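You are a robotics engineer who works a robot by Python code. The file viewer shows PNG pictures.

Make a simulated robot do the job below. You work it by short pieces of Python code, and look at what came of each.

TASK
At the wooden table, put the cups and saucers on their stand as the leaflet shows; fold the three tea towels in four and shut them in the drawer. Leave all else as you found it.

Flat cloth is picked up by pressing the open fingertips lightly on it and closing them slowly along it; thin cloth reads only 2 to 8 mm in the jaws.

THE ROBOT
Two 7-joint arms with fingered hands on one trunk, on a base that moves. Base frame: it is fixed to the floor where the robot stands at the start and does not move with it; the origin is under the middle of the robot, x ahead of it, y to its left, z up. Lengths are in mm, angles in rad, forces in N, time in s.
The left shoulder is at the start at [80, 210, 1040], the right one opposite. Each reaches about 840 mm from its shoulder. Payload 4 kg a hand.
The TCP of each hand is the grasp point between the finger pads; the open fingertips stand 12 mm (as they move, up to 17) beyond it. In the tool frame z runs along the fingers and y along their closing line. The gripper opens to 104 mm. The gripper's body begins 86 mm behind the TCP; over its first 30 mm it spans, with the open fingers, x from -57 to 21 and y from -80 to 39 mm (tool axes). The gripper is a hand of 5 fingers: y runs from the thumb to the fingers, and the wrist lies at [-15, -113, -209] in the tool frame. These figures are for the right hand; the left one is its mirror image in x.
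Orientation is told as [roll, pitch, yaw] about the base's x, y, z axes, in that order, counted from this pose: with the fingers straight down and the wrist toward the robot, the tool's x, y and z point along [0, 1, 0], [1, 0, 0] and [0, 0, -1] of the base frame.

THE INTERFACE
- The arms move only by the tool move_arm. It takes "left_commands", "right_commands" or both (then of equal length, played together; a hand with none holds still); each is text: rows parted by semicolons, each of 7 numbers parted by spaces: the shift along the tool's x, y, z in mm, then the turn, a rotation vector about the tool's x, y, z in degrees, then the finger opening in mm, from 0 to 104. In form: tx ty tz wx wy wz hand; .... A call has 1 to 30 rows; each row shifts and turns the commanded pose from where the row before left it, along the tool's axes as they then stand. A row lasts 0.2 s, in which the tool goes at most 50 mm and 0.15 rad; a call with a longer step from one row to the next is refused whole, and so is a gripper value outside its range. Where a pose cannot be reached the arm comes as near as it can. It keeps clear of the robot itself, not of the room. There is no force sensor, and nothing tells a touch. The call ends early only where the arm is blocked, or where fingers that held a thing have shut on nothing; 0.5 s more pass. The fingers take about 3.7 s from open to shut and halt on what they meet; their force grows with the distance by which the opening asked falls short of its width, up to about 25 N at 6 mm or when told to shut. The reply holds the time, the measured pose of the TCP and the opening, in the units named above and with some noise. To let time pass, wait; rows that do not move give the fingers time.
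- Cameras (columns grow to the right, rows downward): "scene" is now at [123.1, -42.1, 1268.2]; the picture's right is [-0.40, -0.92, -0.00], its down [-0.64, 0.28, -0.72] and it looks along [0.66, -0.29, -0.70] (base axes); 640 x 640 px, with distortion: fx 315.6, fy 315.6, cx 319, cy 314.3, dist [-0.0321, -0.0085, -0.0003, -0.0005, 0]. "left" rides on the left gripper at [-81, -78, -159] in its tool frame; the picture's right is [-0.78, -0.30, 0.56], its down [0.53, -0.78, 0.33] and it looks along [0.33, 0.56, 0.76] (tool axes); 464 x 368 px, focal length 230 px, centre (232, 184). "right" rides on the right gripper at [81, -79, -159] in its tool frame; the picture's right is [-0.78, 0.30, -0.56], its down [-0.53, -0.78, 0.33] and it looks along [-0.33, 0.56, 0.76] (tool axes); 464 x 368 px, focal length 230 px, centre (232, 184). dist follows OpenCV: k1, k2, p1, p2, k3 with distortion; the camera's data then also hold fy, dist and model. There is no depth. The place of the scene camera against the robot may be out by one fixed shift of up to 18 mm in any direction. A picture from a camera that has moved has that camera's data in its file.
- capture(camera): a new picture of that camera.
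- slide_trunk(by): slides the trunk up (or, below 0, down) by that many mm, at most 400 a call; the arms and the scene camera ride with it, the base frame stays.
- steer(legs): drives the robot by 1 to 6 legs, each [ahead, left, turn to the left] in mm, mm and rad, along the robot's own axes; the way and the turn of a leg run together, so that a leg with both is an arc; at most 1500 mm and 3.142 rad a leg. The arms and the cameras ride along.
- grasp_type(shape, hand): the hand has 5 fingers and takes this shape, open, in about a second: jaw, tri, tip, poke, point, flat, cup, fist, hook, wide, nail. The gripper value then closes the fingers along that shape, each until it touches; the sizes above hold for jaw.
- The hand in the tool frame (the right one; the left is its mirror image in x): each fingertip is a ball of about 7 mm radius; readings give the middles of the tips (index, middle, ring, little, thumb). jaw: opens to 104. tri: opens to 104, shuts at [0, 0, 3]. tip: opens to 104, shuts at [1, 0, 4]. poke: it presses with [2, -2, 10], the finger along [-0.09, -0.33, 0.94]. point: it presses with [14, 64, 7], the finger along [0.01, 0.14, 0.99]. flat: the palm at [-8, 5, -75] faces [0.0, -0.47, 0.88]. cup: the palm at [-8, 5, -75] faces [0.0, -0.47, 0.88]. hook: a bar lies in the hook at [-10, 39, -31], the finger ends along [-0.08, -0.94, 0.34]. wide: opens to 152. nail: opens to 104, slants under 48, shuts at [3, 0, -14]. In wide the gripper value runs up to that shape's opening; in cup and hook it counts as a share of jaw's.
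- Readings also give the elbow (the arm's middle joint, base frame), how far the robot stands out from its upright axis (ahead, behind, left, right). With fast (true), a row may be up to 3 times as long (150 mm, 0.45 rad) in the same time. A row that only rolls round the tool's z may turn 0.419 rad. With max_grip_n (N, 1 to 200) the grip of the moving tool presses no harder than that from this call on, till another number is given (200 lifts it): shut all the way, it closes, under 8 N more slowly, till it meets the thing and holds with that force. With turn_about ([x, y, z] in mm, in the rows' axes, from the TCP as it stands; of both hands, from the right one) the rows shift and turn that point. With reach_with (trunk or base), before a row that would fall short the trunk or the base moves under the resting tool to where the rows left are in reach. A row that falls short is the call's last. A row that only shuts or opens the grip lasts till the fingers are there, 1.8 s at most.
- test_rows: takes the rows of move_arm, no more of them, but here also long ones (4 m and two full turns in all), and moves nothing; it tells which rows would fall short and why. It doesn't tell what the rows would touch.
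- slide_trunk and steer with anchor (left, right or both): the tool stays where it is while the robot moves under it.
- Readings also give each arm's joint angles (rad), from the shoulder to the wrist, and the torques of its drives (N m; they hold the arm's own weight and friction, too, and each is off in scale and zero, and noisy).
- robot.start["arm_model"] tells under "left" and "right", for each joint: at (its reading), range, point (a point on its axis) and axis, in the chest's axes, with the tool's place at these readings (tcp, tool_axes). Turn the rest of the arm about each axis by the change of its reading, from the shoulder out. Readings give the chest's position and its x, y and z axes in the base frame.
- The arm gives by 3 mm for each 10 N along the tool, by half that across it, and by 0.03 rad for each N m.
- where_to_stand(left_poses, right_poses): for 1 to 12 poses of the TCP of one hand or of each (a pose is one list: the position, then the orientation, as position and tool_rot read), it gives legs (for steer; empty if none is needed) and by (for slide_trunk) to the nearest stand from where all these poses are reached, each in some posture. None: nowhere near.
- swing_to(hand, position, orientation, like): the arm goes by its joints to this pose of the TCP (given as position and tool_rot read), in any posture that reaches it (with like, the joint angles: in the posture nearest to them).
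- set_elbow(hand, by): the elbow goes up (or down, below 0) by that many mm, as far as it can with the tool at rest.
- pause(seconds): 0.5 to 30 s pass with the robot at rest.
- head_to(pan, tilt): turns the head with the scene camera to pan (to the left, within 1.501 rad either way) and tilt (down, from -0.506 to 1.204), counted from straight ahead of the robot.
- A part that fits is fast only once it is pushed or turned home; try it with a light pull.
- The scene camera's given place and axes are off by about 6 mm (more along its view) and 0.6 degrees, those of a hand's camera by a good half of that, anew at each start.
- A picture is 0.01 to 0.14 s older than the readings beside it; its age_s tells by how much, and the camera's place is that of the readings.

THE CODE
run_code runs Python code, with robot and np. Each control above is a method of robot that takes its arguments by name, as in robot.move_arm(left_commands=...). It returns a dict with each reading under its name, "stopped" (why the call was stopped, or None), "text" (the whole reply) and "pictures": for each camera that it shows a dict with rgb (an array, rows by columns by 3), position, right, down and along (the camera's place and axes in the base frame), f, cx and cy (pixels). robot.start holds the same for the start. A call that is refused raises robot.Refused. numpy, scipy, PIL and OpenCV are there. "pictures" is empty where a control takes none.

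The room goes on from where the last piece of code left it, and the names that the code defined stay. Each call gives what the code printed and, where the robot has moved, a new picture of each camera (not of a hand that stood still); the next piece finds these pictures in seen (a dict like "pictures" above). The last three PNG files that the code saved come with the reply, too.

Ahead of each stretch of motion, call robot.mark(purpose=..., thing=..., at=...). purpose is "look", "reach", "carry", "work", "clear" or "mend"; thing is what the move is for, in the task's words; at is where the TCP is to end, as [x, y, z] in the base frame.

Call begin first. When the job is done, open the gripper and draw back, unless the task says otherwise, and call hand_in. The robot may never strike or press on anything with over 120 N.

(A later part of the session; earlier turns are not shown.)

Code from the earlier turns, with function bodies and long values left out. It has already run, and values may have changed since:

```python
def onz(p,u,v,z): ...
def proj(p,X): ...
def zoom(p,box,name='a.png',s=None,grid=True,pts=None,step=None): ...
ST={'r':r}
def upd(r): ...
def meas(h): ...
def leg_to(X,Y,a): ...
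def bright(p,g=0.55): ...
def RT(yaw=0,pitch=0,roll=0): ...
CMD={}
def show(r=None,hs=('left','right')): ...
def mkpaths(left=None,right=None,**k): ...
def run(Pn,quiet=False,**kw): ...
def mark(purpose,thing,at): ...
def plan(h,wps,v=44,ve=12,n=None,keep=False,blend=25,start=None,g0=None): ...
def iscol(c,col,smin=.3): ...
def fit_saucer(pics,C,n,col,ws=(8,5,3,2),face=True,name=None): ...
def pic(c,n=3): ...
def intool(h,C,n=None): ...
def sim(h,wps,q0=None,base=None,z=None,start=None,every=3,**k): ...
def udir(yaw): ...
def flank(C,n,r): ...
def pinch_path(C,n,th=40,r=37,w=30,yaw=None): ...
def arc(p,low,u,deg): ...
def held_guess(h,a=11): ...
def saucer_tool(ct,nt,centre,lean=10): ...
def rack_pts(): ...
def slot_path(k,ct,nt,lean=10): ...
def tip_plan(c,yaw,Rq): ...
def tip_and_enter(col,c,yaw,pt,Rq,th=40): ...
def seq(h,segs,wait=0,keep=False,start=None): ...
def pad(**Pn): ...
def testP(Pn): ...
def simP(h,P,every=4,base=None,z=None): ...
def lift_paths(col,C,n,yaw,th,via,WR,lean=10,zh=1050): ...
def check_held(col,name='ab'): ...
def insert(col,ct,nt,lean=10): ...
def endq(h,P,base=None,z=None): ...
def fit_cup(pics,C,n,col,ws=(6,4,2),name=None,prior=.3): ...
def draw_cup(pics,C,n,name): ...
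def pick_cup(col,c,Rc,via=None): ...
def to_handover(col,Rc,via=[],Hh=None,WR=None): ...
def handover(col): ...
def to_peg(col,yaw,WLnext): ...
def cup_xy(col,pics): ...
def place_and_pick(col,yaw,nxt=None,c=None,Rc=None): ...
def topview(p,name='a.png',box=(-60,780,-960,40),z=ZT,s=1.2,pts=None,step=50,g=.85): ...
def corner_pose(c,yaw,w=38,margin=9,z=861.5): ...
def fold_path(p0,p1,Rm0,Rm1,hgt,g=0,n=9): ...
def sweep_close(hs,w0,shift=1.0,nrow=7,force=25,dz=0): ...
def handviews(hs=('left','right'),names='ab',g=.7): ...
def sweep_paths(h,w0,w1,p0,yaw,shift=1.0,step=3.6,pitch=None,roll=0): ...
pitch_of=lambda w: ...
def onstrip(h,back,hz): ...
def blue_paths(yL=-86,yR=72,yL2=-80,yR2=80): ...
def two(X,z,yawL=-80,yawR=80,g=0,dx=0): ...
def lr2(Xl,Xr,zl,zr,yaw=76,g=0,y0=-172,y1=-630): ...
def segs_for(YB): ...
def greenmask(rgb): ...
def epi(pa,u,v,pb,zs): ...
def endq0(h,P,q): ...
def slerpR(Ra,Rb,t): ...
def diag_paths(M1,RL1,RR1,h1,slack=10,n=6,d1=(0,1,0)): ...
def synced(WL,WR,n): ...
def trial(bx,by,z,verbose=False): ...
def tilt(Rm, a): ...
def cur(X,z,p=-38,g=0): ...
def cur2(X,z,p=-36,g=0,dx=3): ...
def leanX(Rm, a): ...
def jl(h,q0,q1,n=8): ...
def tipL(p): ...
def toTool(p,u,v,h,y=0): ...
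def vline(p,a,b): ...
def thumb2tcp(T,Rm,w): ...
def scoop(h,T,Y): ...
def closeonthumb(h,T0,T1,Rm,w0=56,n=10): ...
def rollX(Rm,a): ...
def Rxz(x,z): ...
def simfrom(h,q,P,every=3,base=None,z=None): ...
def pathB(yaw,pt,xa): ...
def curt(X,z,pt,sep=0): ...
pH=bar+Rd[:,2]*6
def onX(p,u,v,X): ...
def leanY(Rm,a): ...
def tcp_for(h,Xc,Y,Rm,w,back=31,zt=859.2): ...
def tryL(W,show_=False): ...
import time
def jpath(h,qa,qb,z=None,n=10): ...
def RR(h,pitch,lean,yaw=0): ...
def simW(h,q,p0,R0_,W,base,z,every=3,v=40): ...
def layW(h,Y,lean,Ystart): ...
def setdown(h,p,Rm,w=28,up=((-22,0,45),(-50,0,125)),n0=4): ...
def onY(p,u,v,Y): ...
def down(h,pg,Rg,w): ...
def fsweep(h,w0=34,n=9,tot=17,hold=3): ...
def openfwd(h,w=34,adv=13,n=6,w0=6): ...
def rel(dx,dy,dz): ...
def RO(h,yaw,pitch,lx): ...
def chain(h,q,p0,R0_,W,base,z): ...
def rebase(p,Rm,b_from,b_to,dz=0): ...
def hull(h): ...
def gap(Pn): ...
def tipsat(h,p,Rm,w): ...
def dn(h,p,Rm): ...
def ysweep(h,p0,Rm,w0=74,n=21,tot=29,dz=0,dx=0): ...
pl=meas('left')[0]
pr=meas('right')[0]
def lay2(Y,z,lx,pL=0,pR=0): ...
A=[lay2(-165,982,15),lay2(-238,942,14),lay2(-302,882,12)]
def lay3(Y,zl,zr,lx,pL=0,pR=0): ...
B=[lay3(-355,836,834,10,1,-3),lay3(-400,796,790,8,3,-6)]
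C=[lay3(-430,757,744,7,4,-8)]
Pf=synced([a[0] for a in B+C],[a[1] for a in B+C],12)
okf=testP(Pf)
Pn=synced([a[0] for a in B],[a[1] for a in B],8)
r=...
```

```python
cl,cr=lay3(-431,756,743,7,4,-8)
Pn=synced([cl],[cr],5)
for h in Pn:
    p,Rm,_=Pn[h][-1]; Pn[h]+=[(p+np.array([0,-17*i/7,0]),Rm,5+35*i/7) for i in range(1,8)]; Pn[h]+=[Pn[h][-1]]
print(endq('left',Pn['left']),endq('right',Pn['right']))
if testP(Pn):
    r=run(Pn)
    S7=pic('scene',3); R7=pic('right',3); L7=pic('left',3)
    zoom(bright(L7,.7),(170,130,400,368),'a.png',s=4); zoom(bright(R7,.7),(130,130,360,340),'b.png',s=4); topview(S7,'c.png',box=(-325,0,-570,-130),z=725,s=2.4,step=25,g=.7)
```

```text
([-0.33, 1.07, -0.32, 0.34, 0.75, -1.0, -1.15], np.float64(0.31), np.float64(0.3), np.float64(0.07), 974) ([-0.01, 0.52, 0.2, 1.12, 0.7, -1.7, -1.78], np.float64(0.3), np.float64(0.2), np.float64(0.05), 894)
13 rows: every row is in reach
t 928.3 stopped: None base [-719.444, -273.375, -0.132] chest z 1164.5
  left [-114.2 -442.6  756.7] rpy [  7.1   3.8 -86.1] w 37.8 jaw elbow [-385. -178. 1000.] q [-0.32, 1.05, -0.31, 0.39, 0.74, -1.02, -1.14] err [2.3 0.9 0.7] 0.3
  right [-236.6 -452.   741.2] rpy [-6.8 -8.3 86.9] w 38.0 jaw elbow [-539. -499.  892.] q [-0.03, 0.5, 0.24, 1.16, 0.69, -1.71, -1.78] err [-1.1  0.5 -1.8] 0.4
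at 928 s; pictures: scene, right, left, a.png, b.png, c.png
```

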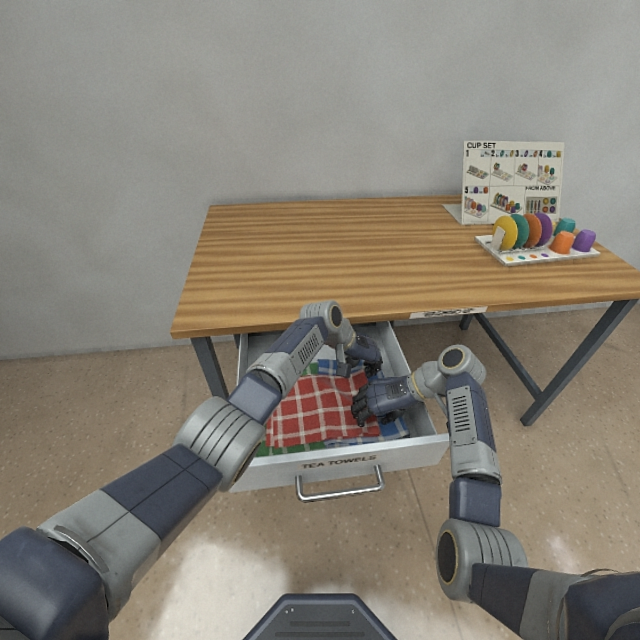

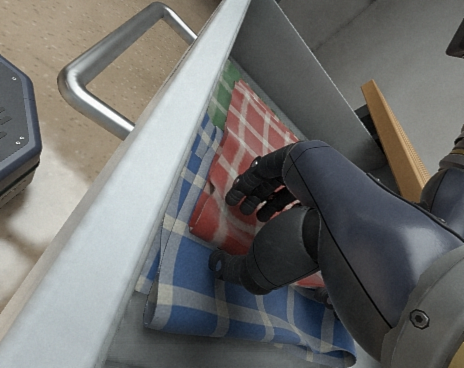

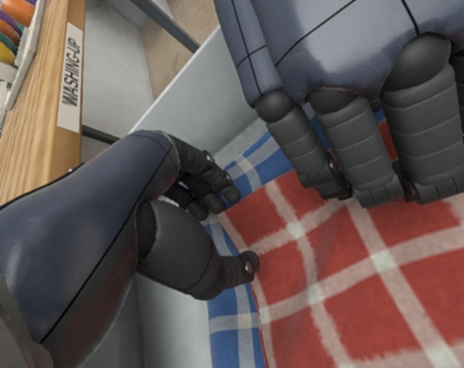

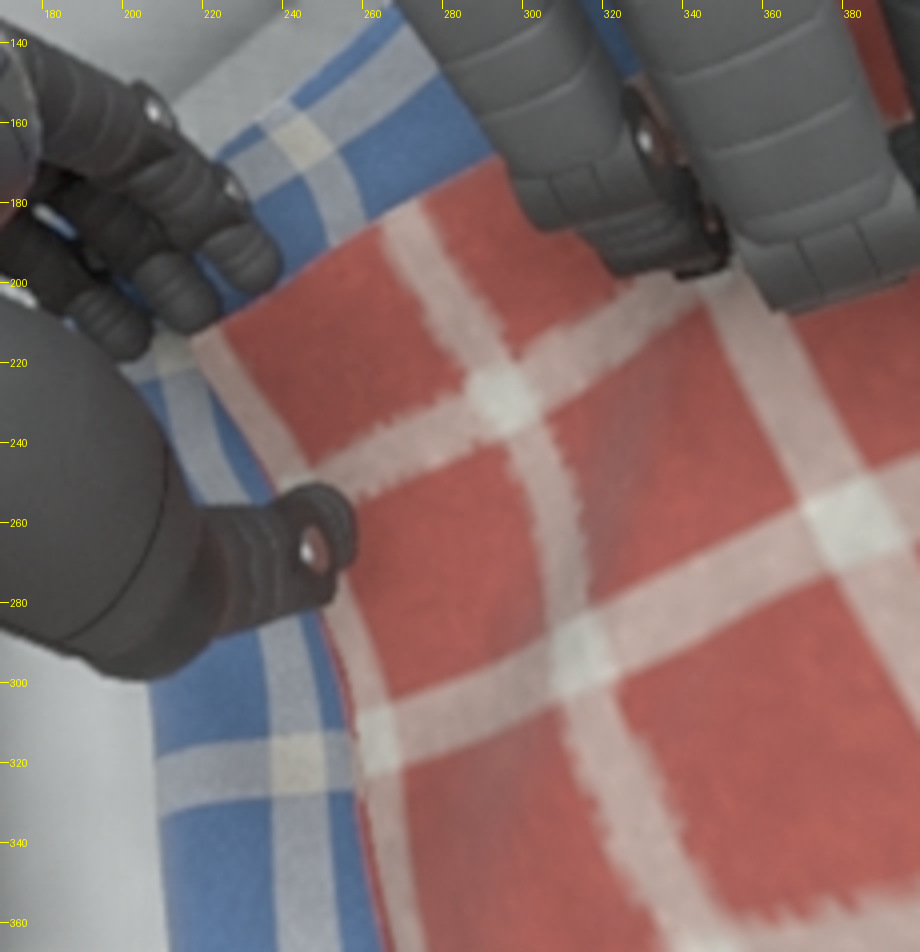

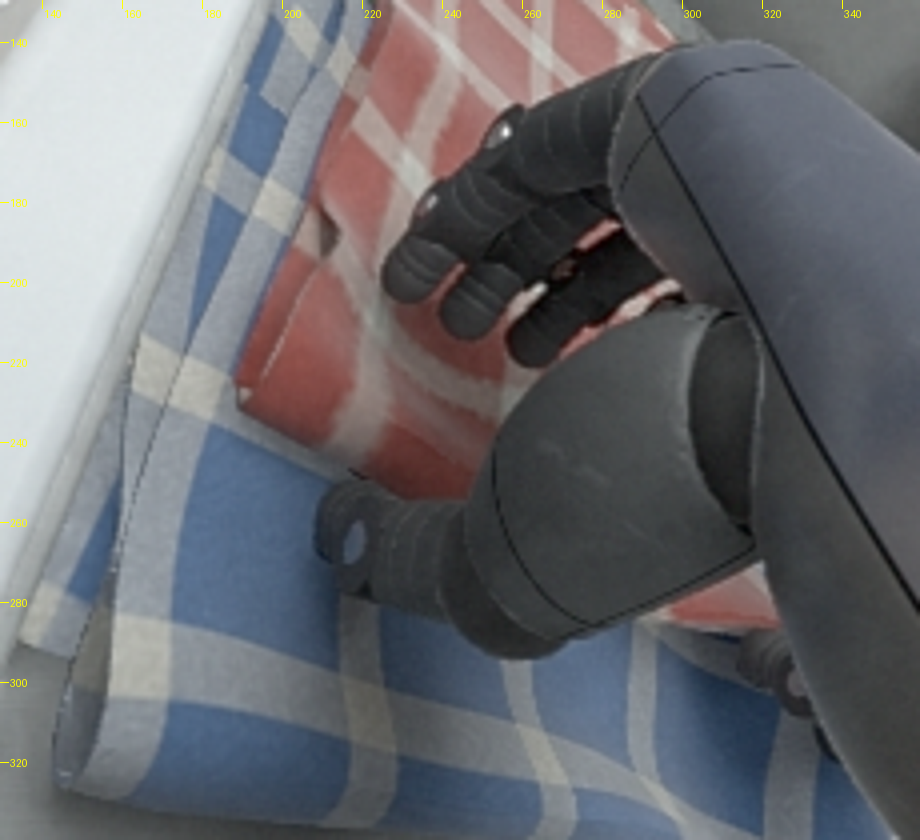

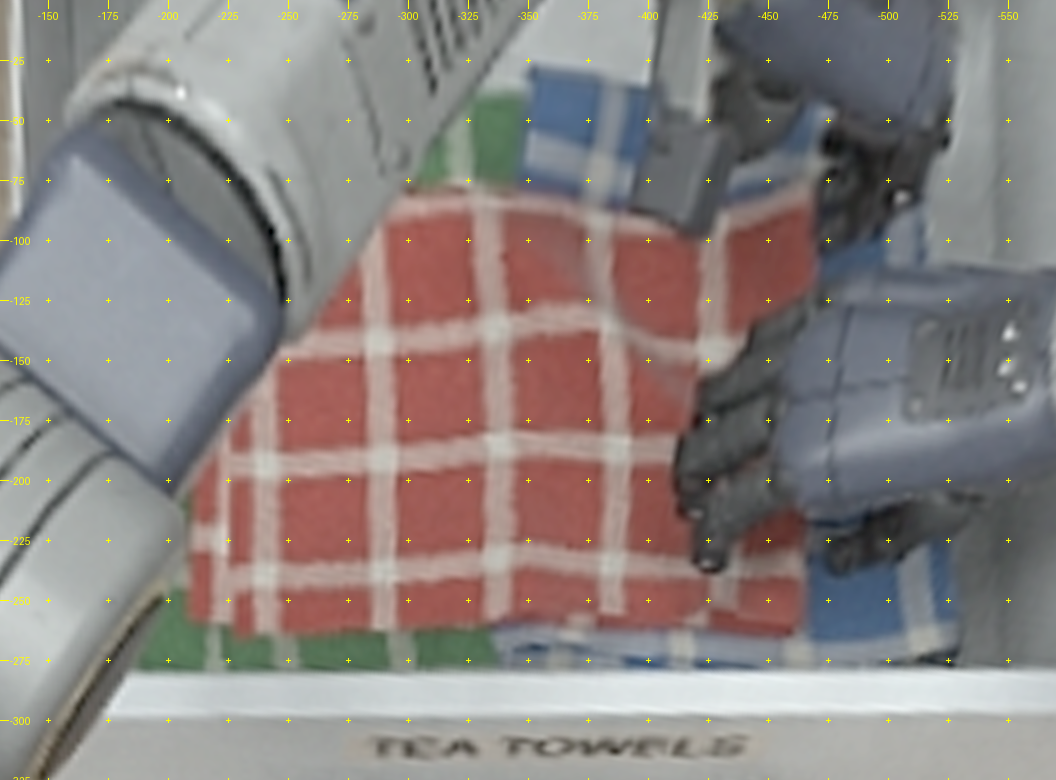

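```python
pl,Rl=CMD['left']; pr,Rr=CMD['right']
WL=[(pl+[-3,0,50],Rl,40),((-135,-380,880),RO('left',-70,0,7),40),((-160,-150,965),RT(-25,-18),40)]
WR=[(pr+[-2,0,50],Rr,38),((-262,-462,868),RO('right',72,-6,4),10),((-400,-440,885),RT(15,-3),0)]
Pn=mkpaths(WL,WR,v=44,ve=8)
print(endq('left',Pn['left']),endq('right',Pn['right']),gap(Pn))
Rp=RT(0,0)
Pp=seq('right',[([((-424,-385,800),Rp,0),((-424,-378,735),Rp,0),((-250,-378,735),RT(0,-8),0),((-66,-378,735),RT(0,-15),0)],dict(v=44,ve=10))],start=Pn['right'][-1][:2])
full={'right':Pn['right']+Pp[1:]}
simP('right',full['right'],every=3)
testP(Pn); testP(pad(left=Pn['left'],right=full['right']))
```

```text
([0.24, 0.48, -0.09, 1.94, 0.4, -1.51, -0.27], np.float64(0.37), np.float64(0.2), np.float64(0.24), 890) ([-0.37, -0.12, 0.21, 2.43, 0.17, -1.63, -0.15], np.float64(0.09), np.float64(0.2), np.float64(0.19), 865) [38, 37, 34, 40, 50, 64, 85, 121, 164, 201, 224, 245, 261, 271, 276]
   r 2 [-246. -456.  819.] q [-0.05, 0.53, 0.25, 1.38, 0.69, -1.86, -1.54] el [-533. -497.  897.] m 0.15 
   r 5 [-292. -457.  872.] q [-0.13, 0.39, 0.32, 1.81, 0.63, -1.88, -1.08] el [-572. -485.  881.] m 0.12 
   r 8 [-345. -449.  878.] q [-0.24, 0.14, 0.33, 2.16, 0.49, -1.75, -0.66] el [-648. -482.  865.] m 0.26 
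   r 11 [-390. -442.  884.] q [-0.35, -0.07, 0.25, 2.39, 0.25, -1.64, -0.26] el [-710. -494.  867.] m 0.18 
   r 14 [-403. -433.  874.] q [-0.41, -0.17, 0.16, 2.42, 0.1, -1.56, -0.07] el [-737. -507.  873.] m 0.14 
   r 17 [-424. -383.  778.] q [-0.56, -0.36, -0.14, 2.19, -0.38, -1.27, 0.55] el [-782. -545.  892.] m 0.38 
   r 20 [-337. -378.  735.] q [-0.52, -0.16, -0.05, 1.88, -0.33, -1.07, 0.5] el [-731. -517.  872.] m 0.69 
   r 23 [-207. -378.  735.] q [-0.46, 0.18, 0.03, 1.51, -0.27, -0.92, 0.37] el [-636. -479.  867.] m 1.06 
   r 26 [ -95. -378.  735.] q [-0.39, 0.49, 0.05, 1.07, -0.28, -0.71, 0.34] el [-549. -457.  892.] m 1.04 
   r 28 [ -66. -378.  735.] q [-0.38, 0.59, 0.06, 0.93, -0.3, -0.64, 0.34] el [-524. -453.  904.] m 0.90 
14 rows: every row is in reach
29 rows: every row is in reach
at 928 s; pictures: scene
```

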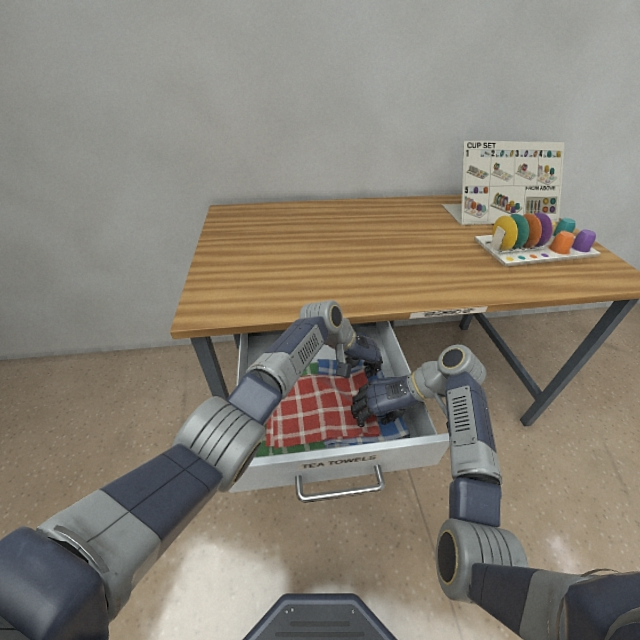

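```python
mark('clear','red tea towel',(-400,-440,885))
r=run(Pn)
S7=pic('scene',5); R7=pic('right',4); L7=pic('left',4)
topview(S7,'a.png',box=(-325,20,-570,-130),z=728,s=2.4,step=25,g=.7); topview(L7,'b.png',box=(-325,20,-570,-130),z=728,s=2.4,step=25,g=.7); topview(R7,'c.png',box=(-325,20,-570,-130),z=728,s=2.4,step=25,g=.7)
```

```text
t 932.3 stopped: None base [-719.444, -273.375, -0.132] chest z 1164.5
  left [-160.6 -151.3  966.5] rpy [  0.3 -17.6 -24.9] w 37.8 jaw elbow [-491.  -62.  891.] q [0.21, 0.49, -0.07, 1.95, 0.38, -1.53, -0.27] err [-0.6 -1.3  1.5] 0.5
  right [-399.6 -439.5  885.2] rpy [-0.1 -2.9 14.9] w 0.0 jaw elbow [-722. -499.  869.] q [-0.34, -0.12, 0.17, 2.44, 0.15, -1.64, -0.14] err [0.4 0.5 0.2] 0.2
at 932 s; pictures: scene, right, left, a.png, b.png, c.png
```

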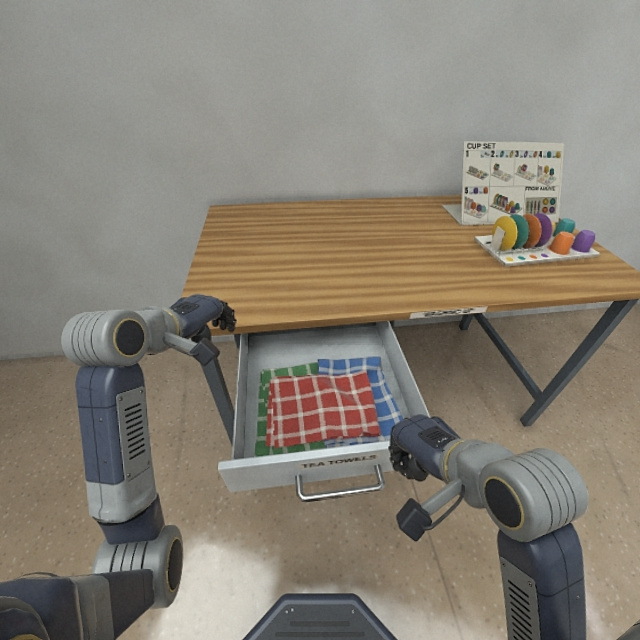

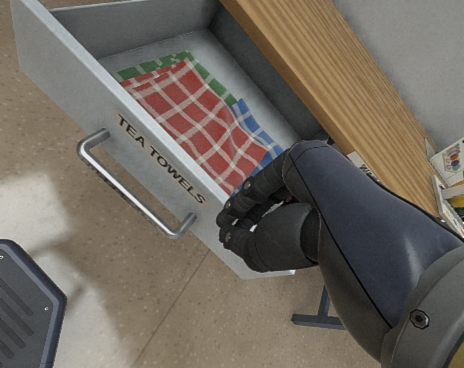

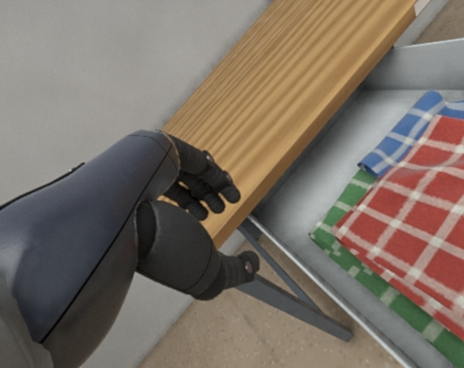

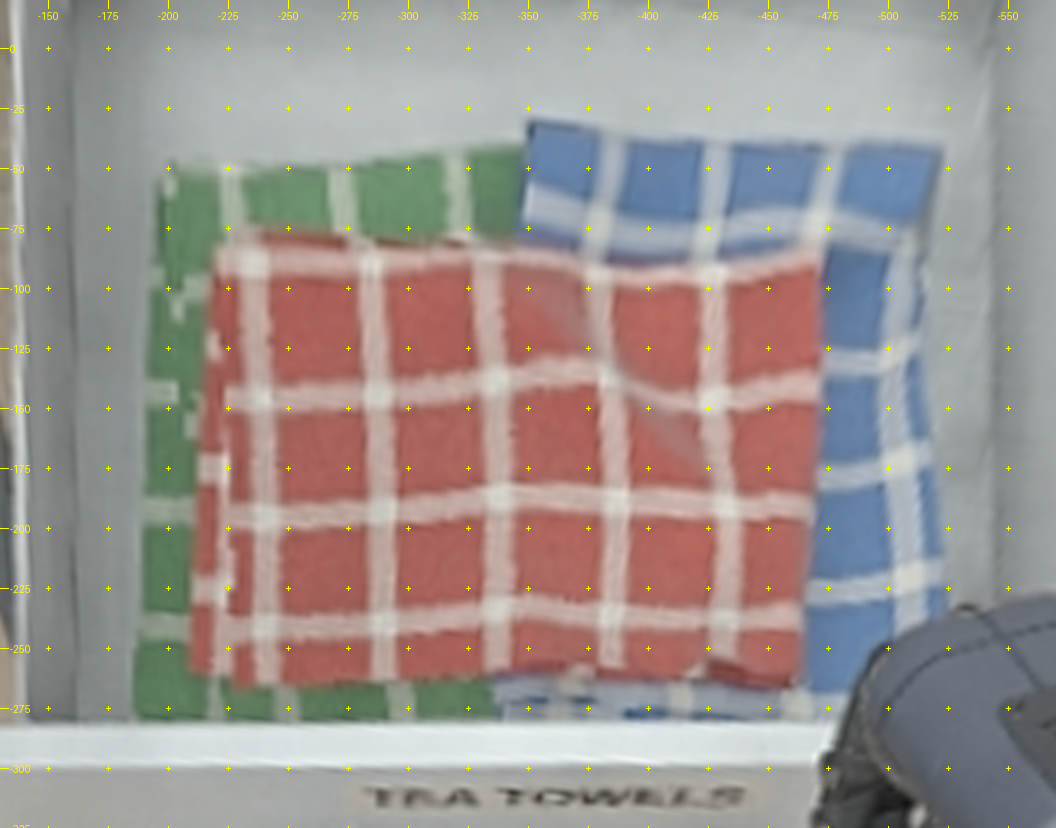

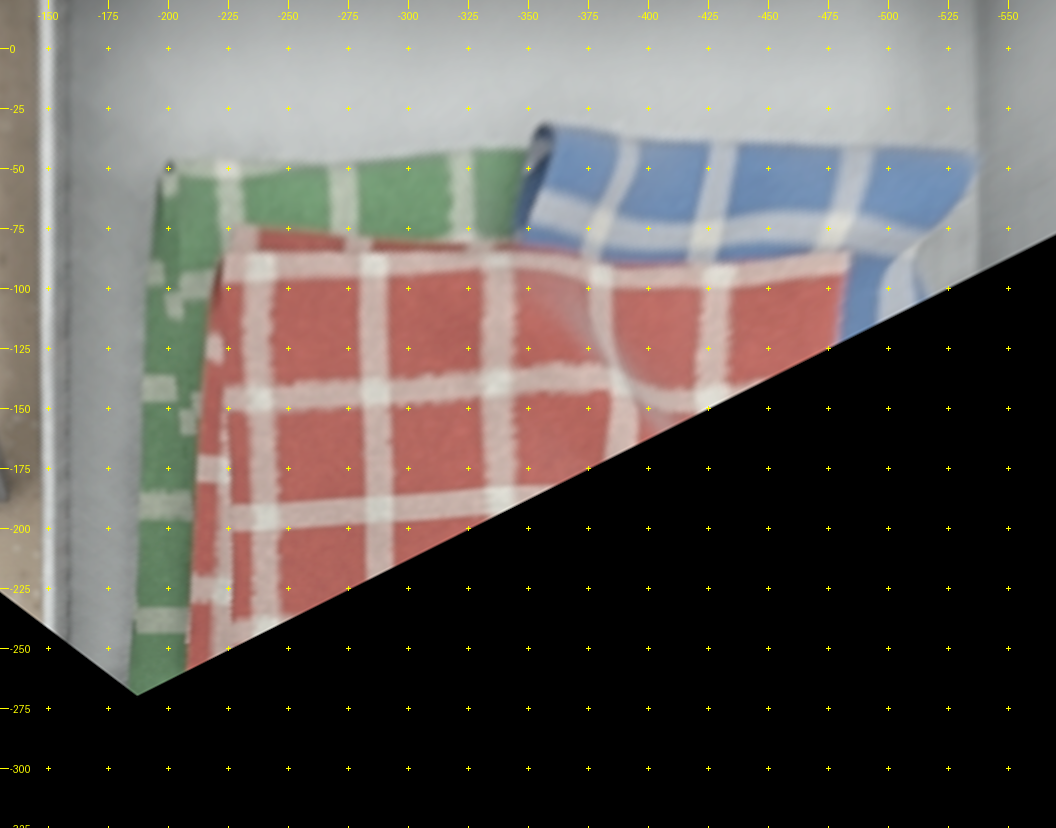

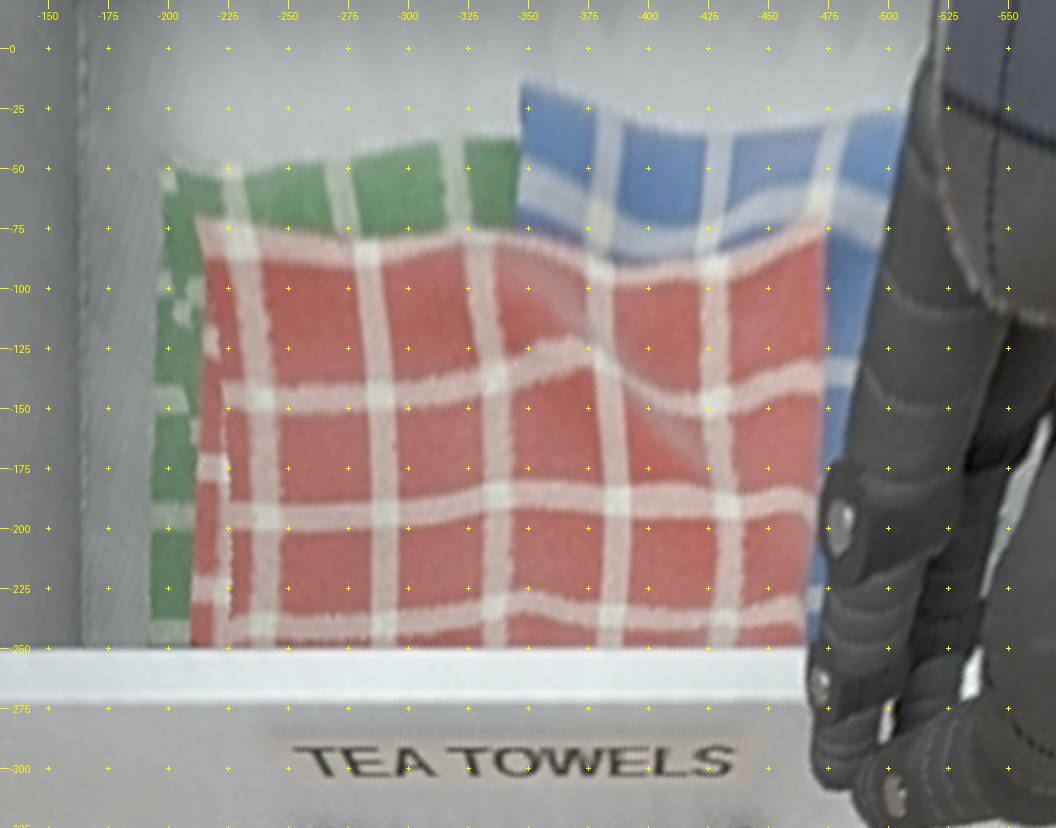

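```python
Rp=RT(0,0)
P=seq('right',[([((-426,-390,805),RT(4,0),0),((-424,-366,738),Rp,0)],dict(v=40,ve=10,blend=25))])
Pp=plan('right',[((-250,-364,736),RT(0,-8),0),((-78,-364,736),RT(0,-15),0)],start=P[-1][:2],g0=0,v=26,ve=7)
if testP({'right':P+Pp[1:]}):
    mark('reach','drawer handle',(-424,-366,738)); r=run({'right':P},quiet=True)
    if not r['stopped']:
        mark('work','drawer',(-65,-364,736)); r=run({'right':Pp})
```

```text
22 rows: every row is in reach
t 937.4 stopped: None base [-719.444, -273.375, -0.132] chest z 1164.2
  right [ -78.1 -363.4  736.1] rpy [ -0.2 -14.8   0.2] w 0.0 jaw elbow [-532. -460.  897.] q [-0.36, 0.54, -0.05, 1.01, -0.31, -0.69, 0.44] err [-0.1  0.6  0.1] 0.3
at 937 s; pictures: scene, right
```

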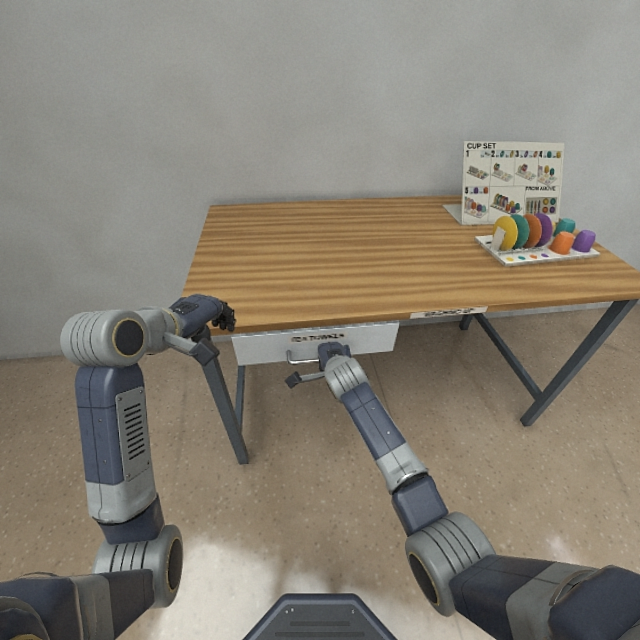

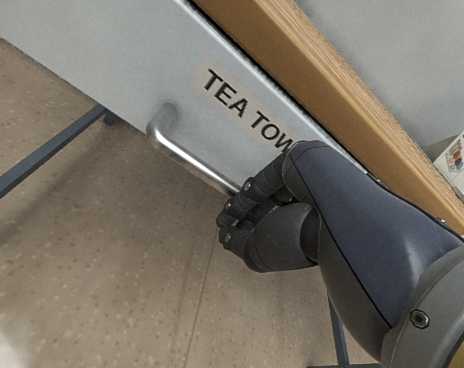

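```python
R8=pic('right',5); S8=pic('scene',5)
HP=np.array([(-42,-272,747),(-42,-300,747),(-42,-340,747),(-54,-272,747),(-54,-300,747),(-54,-340,747),(-2,-135,819),(-2,-575,819),(-2,-300,819)],float)
zoom(bright(R8,.8),(100,0,340,240),'a.png',s=4,pts=proj(R8,HP)); zoom(bright(S8,.8),(220,300,420,390),'b.png',s=6,pts=proj(S8,HP))
print(pH, [onz(R8,u,v,747).round(1) for u,v in ((180,152),(215,180))])
print({k:ST['r'][k] for k in ('right_joint torques','right_fingertips')})
```

```text
[ -38.6 -338.   742.1] [array([ -49. , -297.9,  747. ]), array([ -53.3, -333.6,  747. ])]
{'right_joint torques': [0.44, 12.24, 0.1, 6.99, -0.44, 1.11, 0.05], 'right_fingertips': [[5.8, 4.1, 4.5], [-10.9, 0.5, 3.5], [-28.2, 4.2, -0.4], [-42.2, 6.3, -12.4], [-0.6, -5.9, 2.3]]}
at 937 s; pictures: a.png, b.png
```

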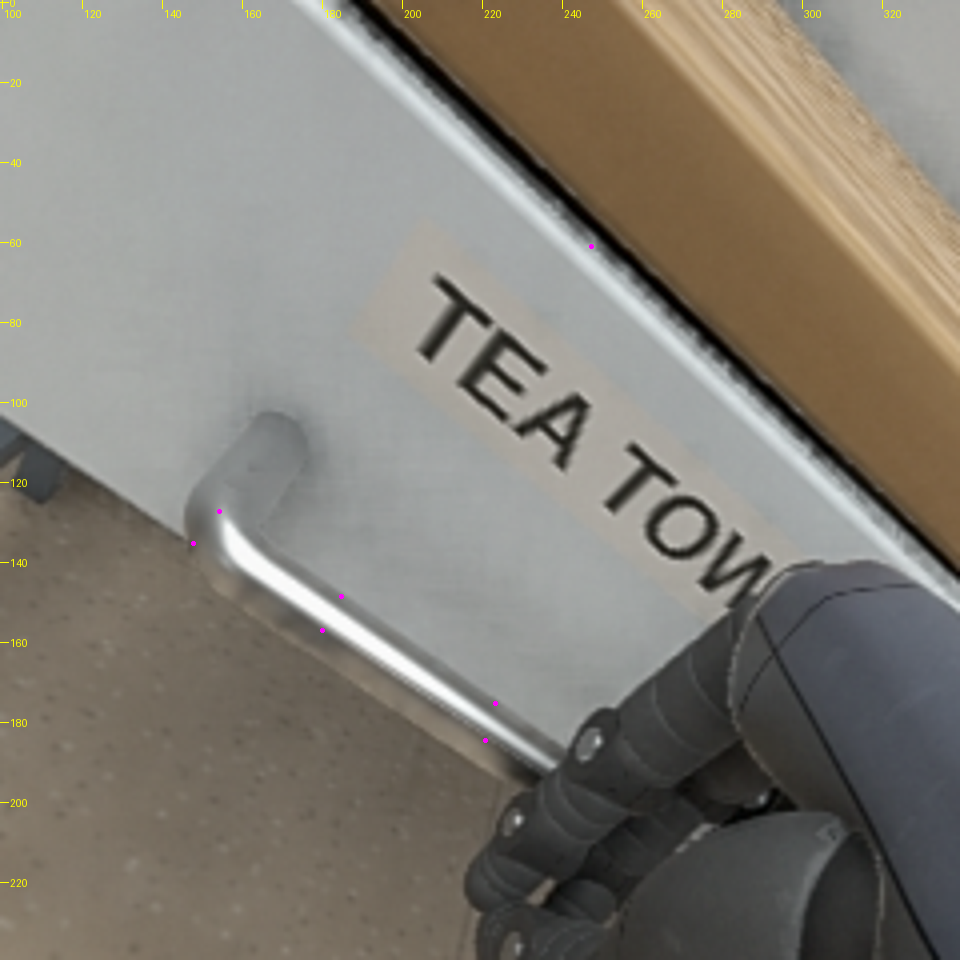

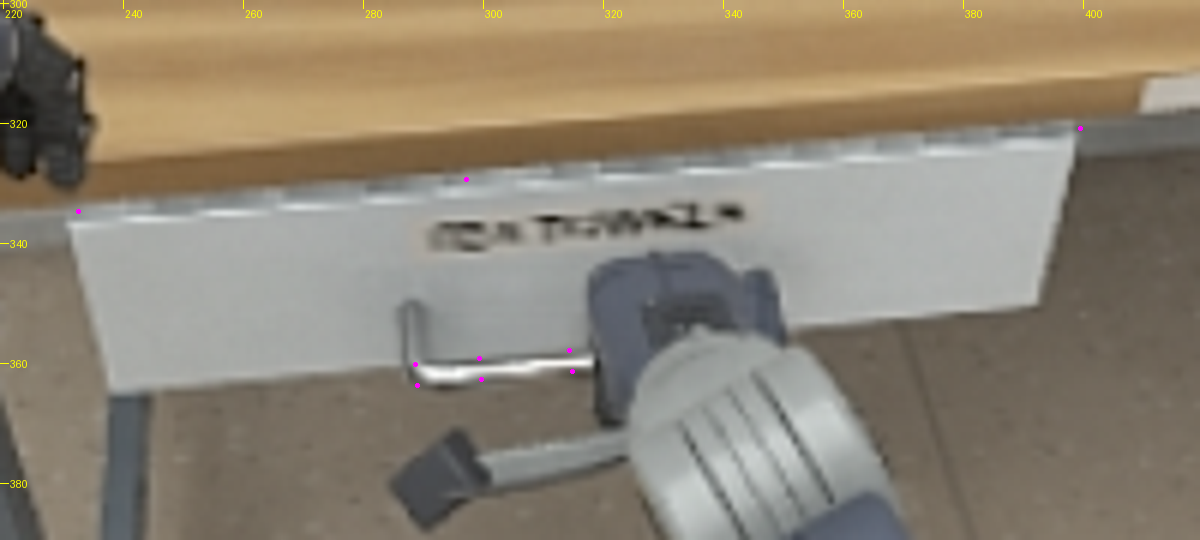

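```python
p,Rm=CMD['right']
P=[(p,Rm,None)]+[(p+[d,0,0],Rm,0) for d in (4,8,11,13.5,15.5,15.5)]
r=run({'right':P})
R8=pic('right',5); S8=pic('scene',5)
HP=np.array([(-42,-272,747),(-42,-300,747),(-42,-340,747),(-2,-135,819),(-2,-575,819),(-2,-300,819)],float)
zoom(bright(R8,.8),(100,0,340,240),'a.png',s=4,pts=proj(R8,HP)); zoom(bright(S8,.8),(220,300,420,390),'b.png',s=6,pts=proj(S8,HP))
print({k:ST['r'][k] for k in ('right_joint torques','right_fingertips')})
```

```text
t 938.6 stopped: None base [-719.638, -273.426, -0.132] chest z 1164.2
  right [ -65.8 -363.4  736.4] rpy [ -0.2 -14.9   0. ] w 0.0 jaw elbow [-520. -458.  904.] q [-0.35, 0.59, -0.05, 0.93, -0.32, -0.67, 0.44] err [-3.3  0.6  0.4] 0.2
{'right_joint torques': [1.41, 15.15, 0.34, 7.2, -0.67, 1.87, 0.06], 'right_fingertips': [[5.8, 4.1, 4.5], [-11.2, -1.9, 2.0], [-27.6, 2.7, -0.5], [-42.2, 6.3, -12.4], [1.0, -7.0, 3.5]]}
at 939 s; pictures: scene, right, a.png, b.png
```

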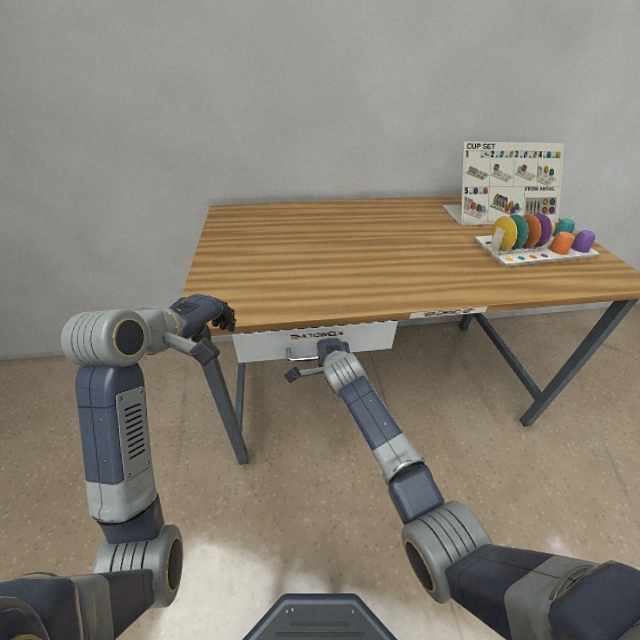

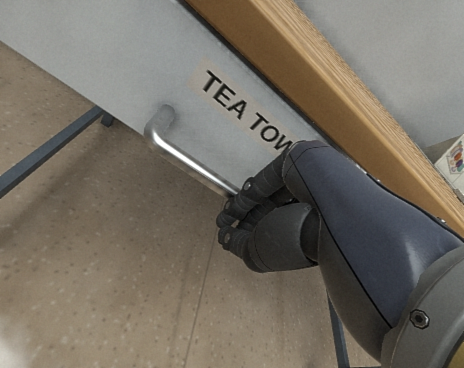

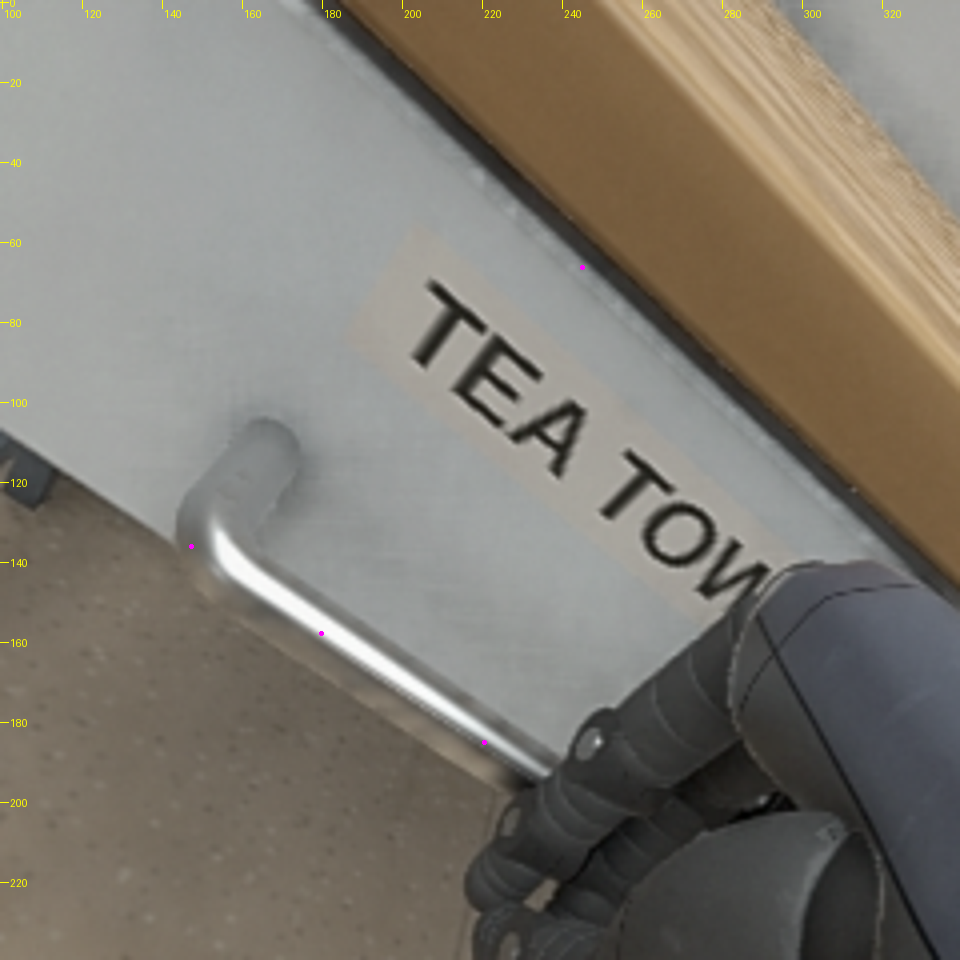

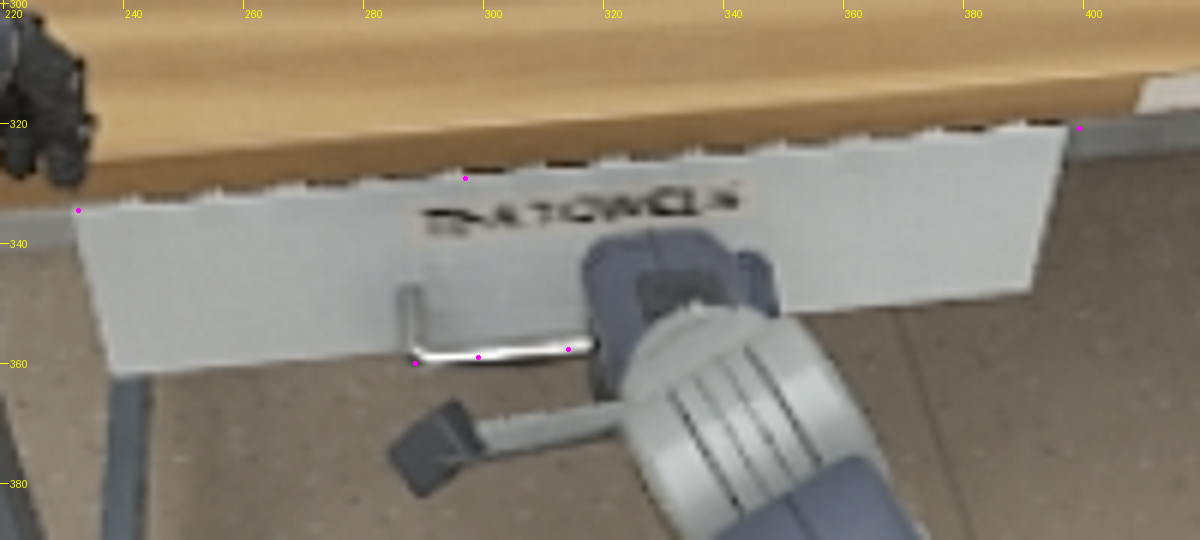

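```python
W=[((-125,-370,752),RT(0,-15),0),((-215,-500,930),RT(10,-22),50)]
P=plan('right',W,v=42,ve=8,blend=30)
if testP({'right':P}):
    mark('clear','drawer handle',W[-1][0]); r=run({'right':P})
time.sleep(1.5)
S9=pic('scene',8); R9=pic('right',4)
zoom(bright(S9,.85),(440,130,620,280),'a.png',s=6,grid=False); zoom(bright(S9,.8),(220,300,420,390),'b.png',s=6,pts=proj(S9,HP))
print(ST['r']['left_gripper_width'],ST['r']['right_gripper_width'])
```

```text
10 rows: every row is in reach
t 941.1 stopped: None base [-719.541, -273.4, -0.132] chest z 1164.1
  right [-211.9 -501.3  929.3] rpy [  0.  -22.3  10.2] w 49.2 jaw elbow [-602. -499.  871.] q [0.02, 0.28, 0.07, 2.0, 0.34, -1.3, -0.32] err [ 3.1 -1.3 -0.7] 0.3
37.8 49.2
at 941 s; pictures: scene, right, a.png, b.png
```

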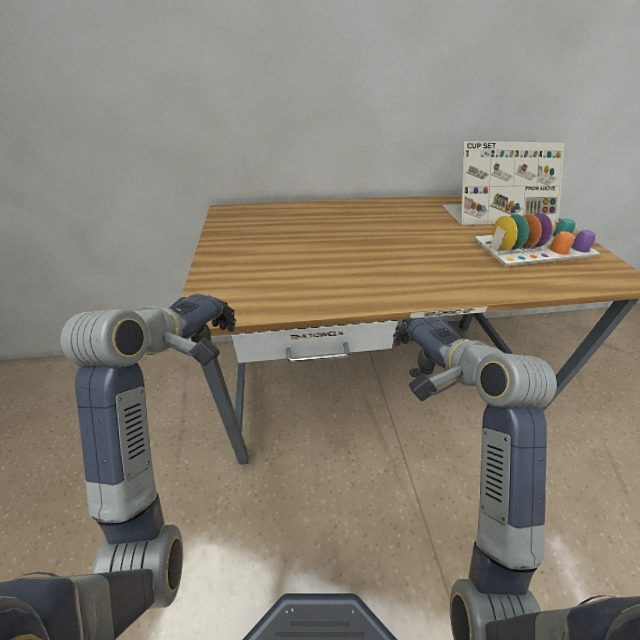

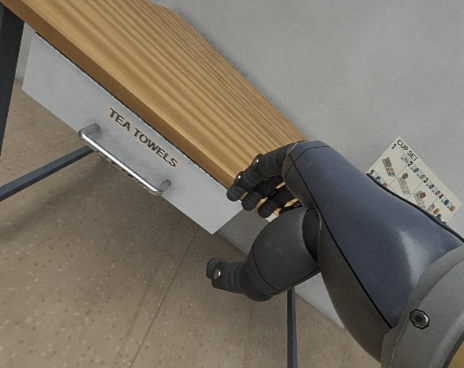

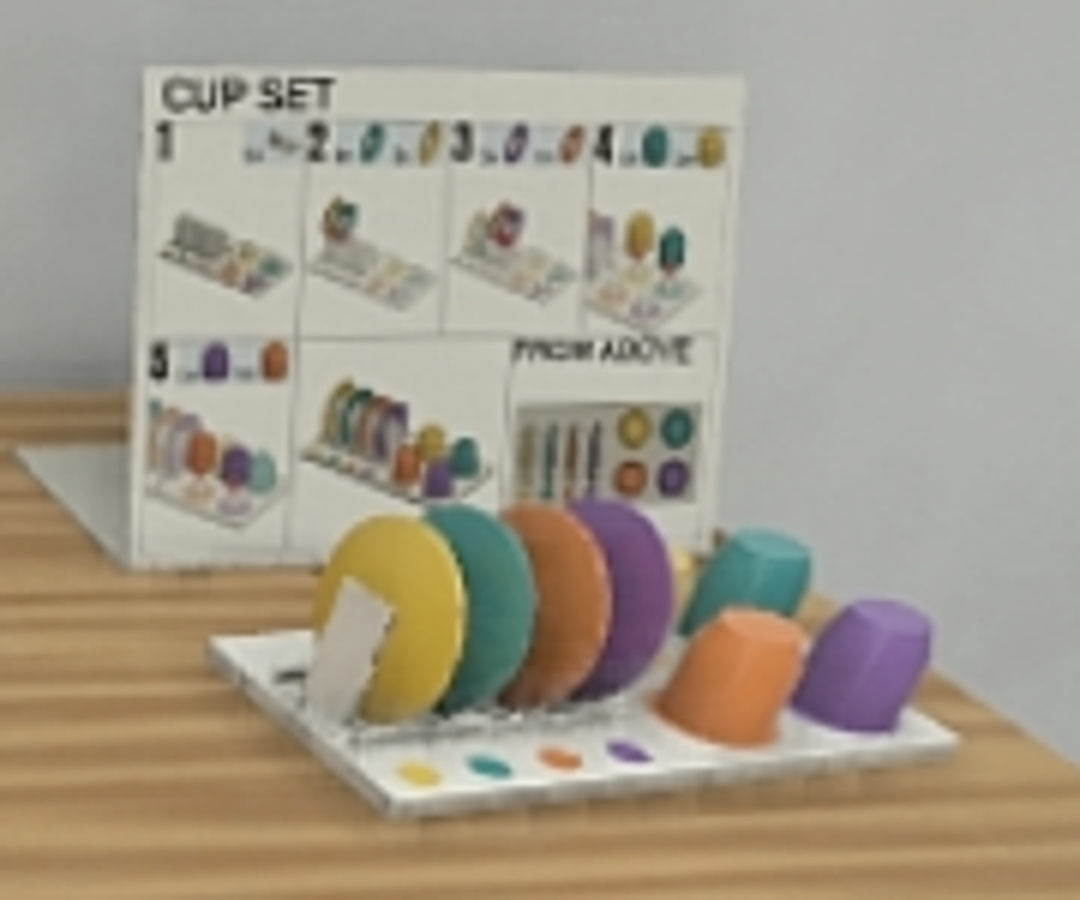

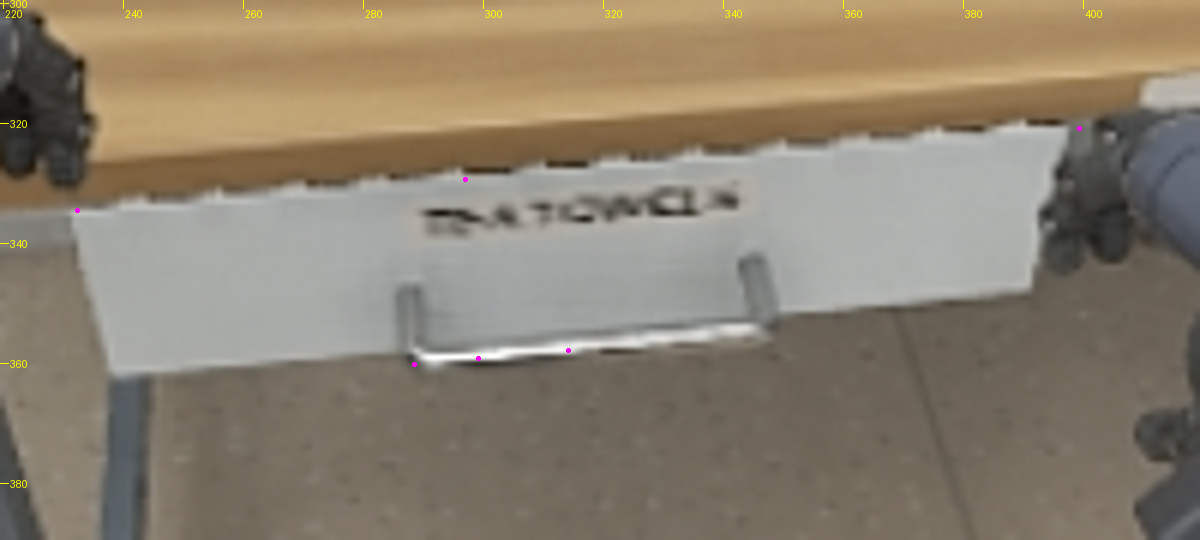

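Request:
hand_in()

```text
Handed in.
```

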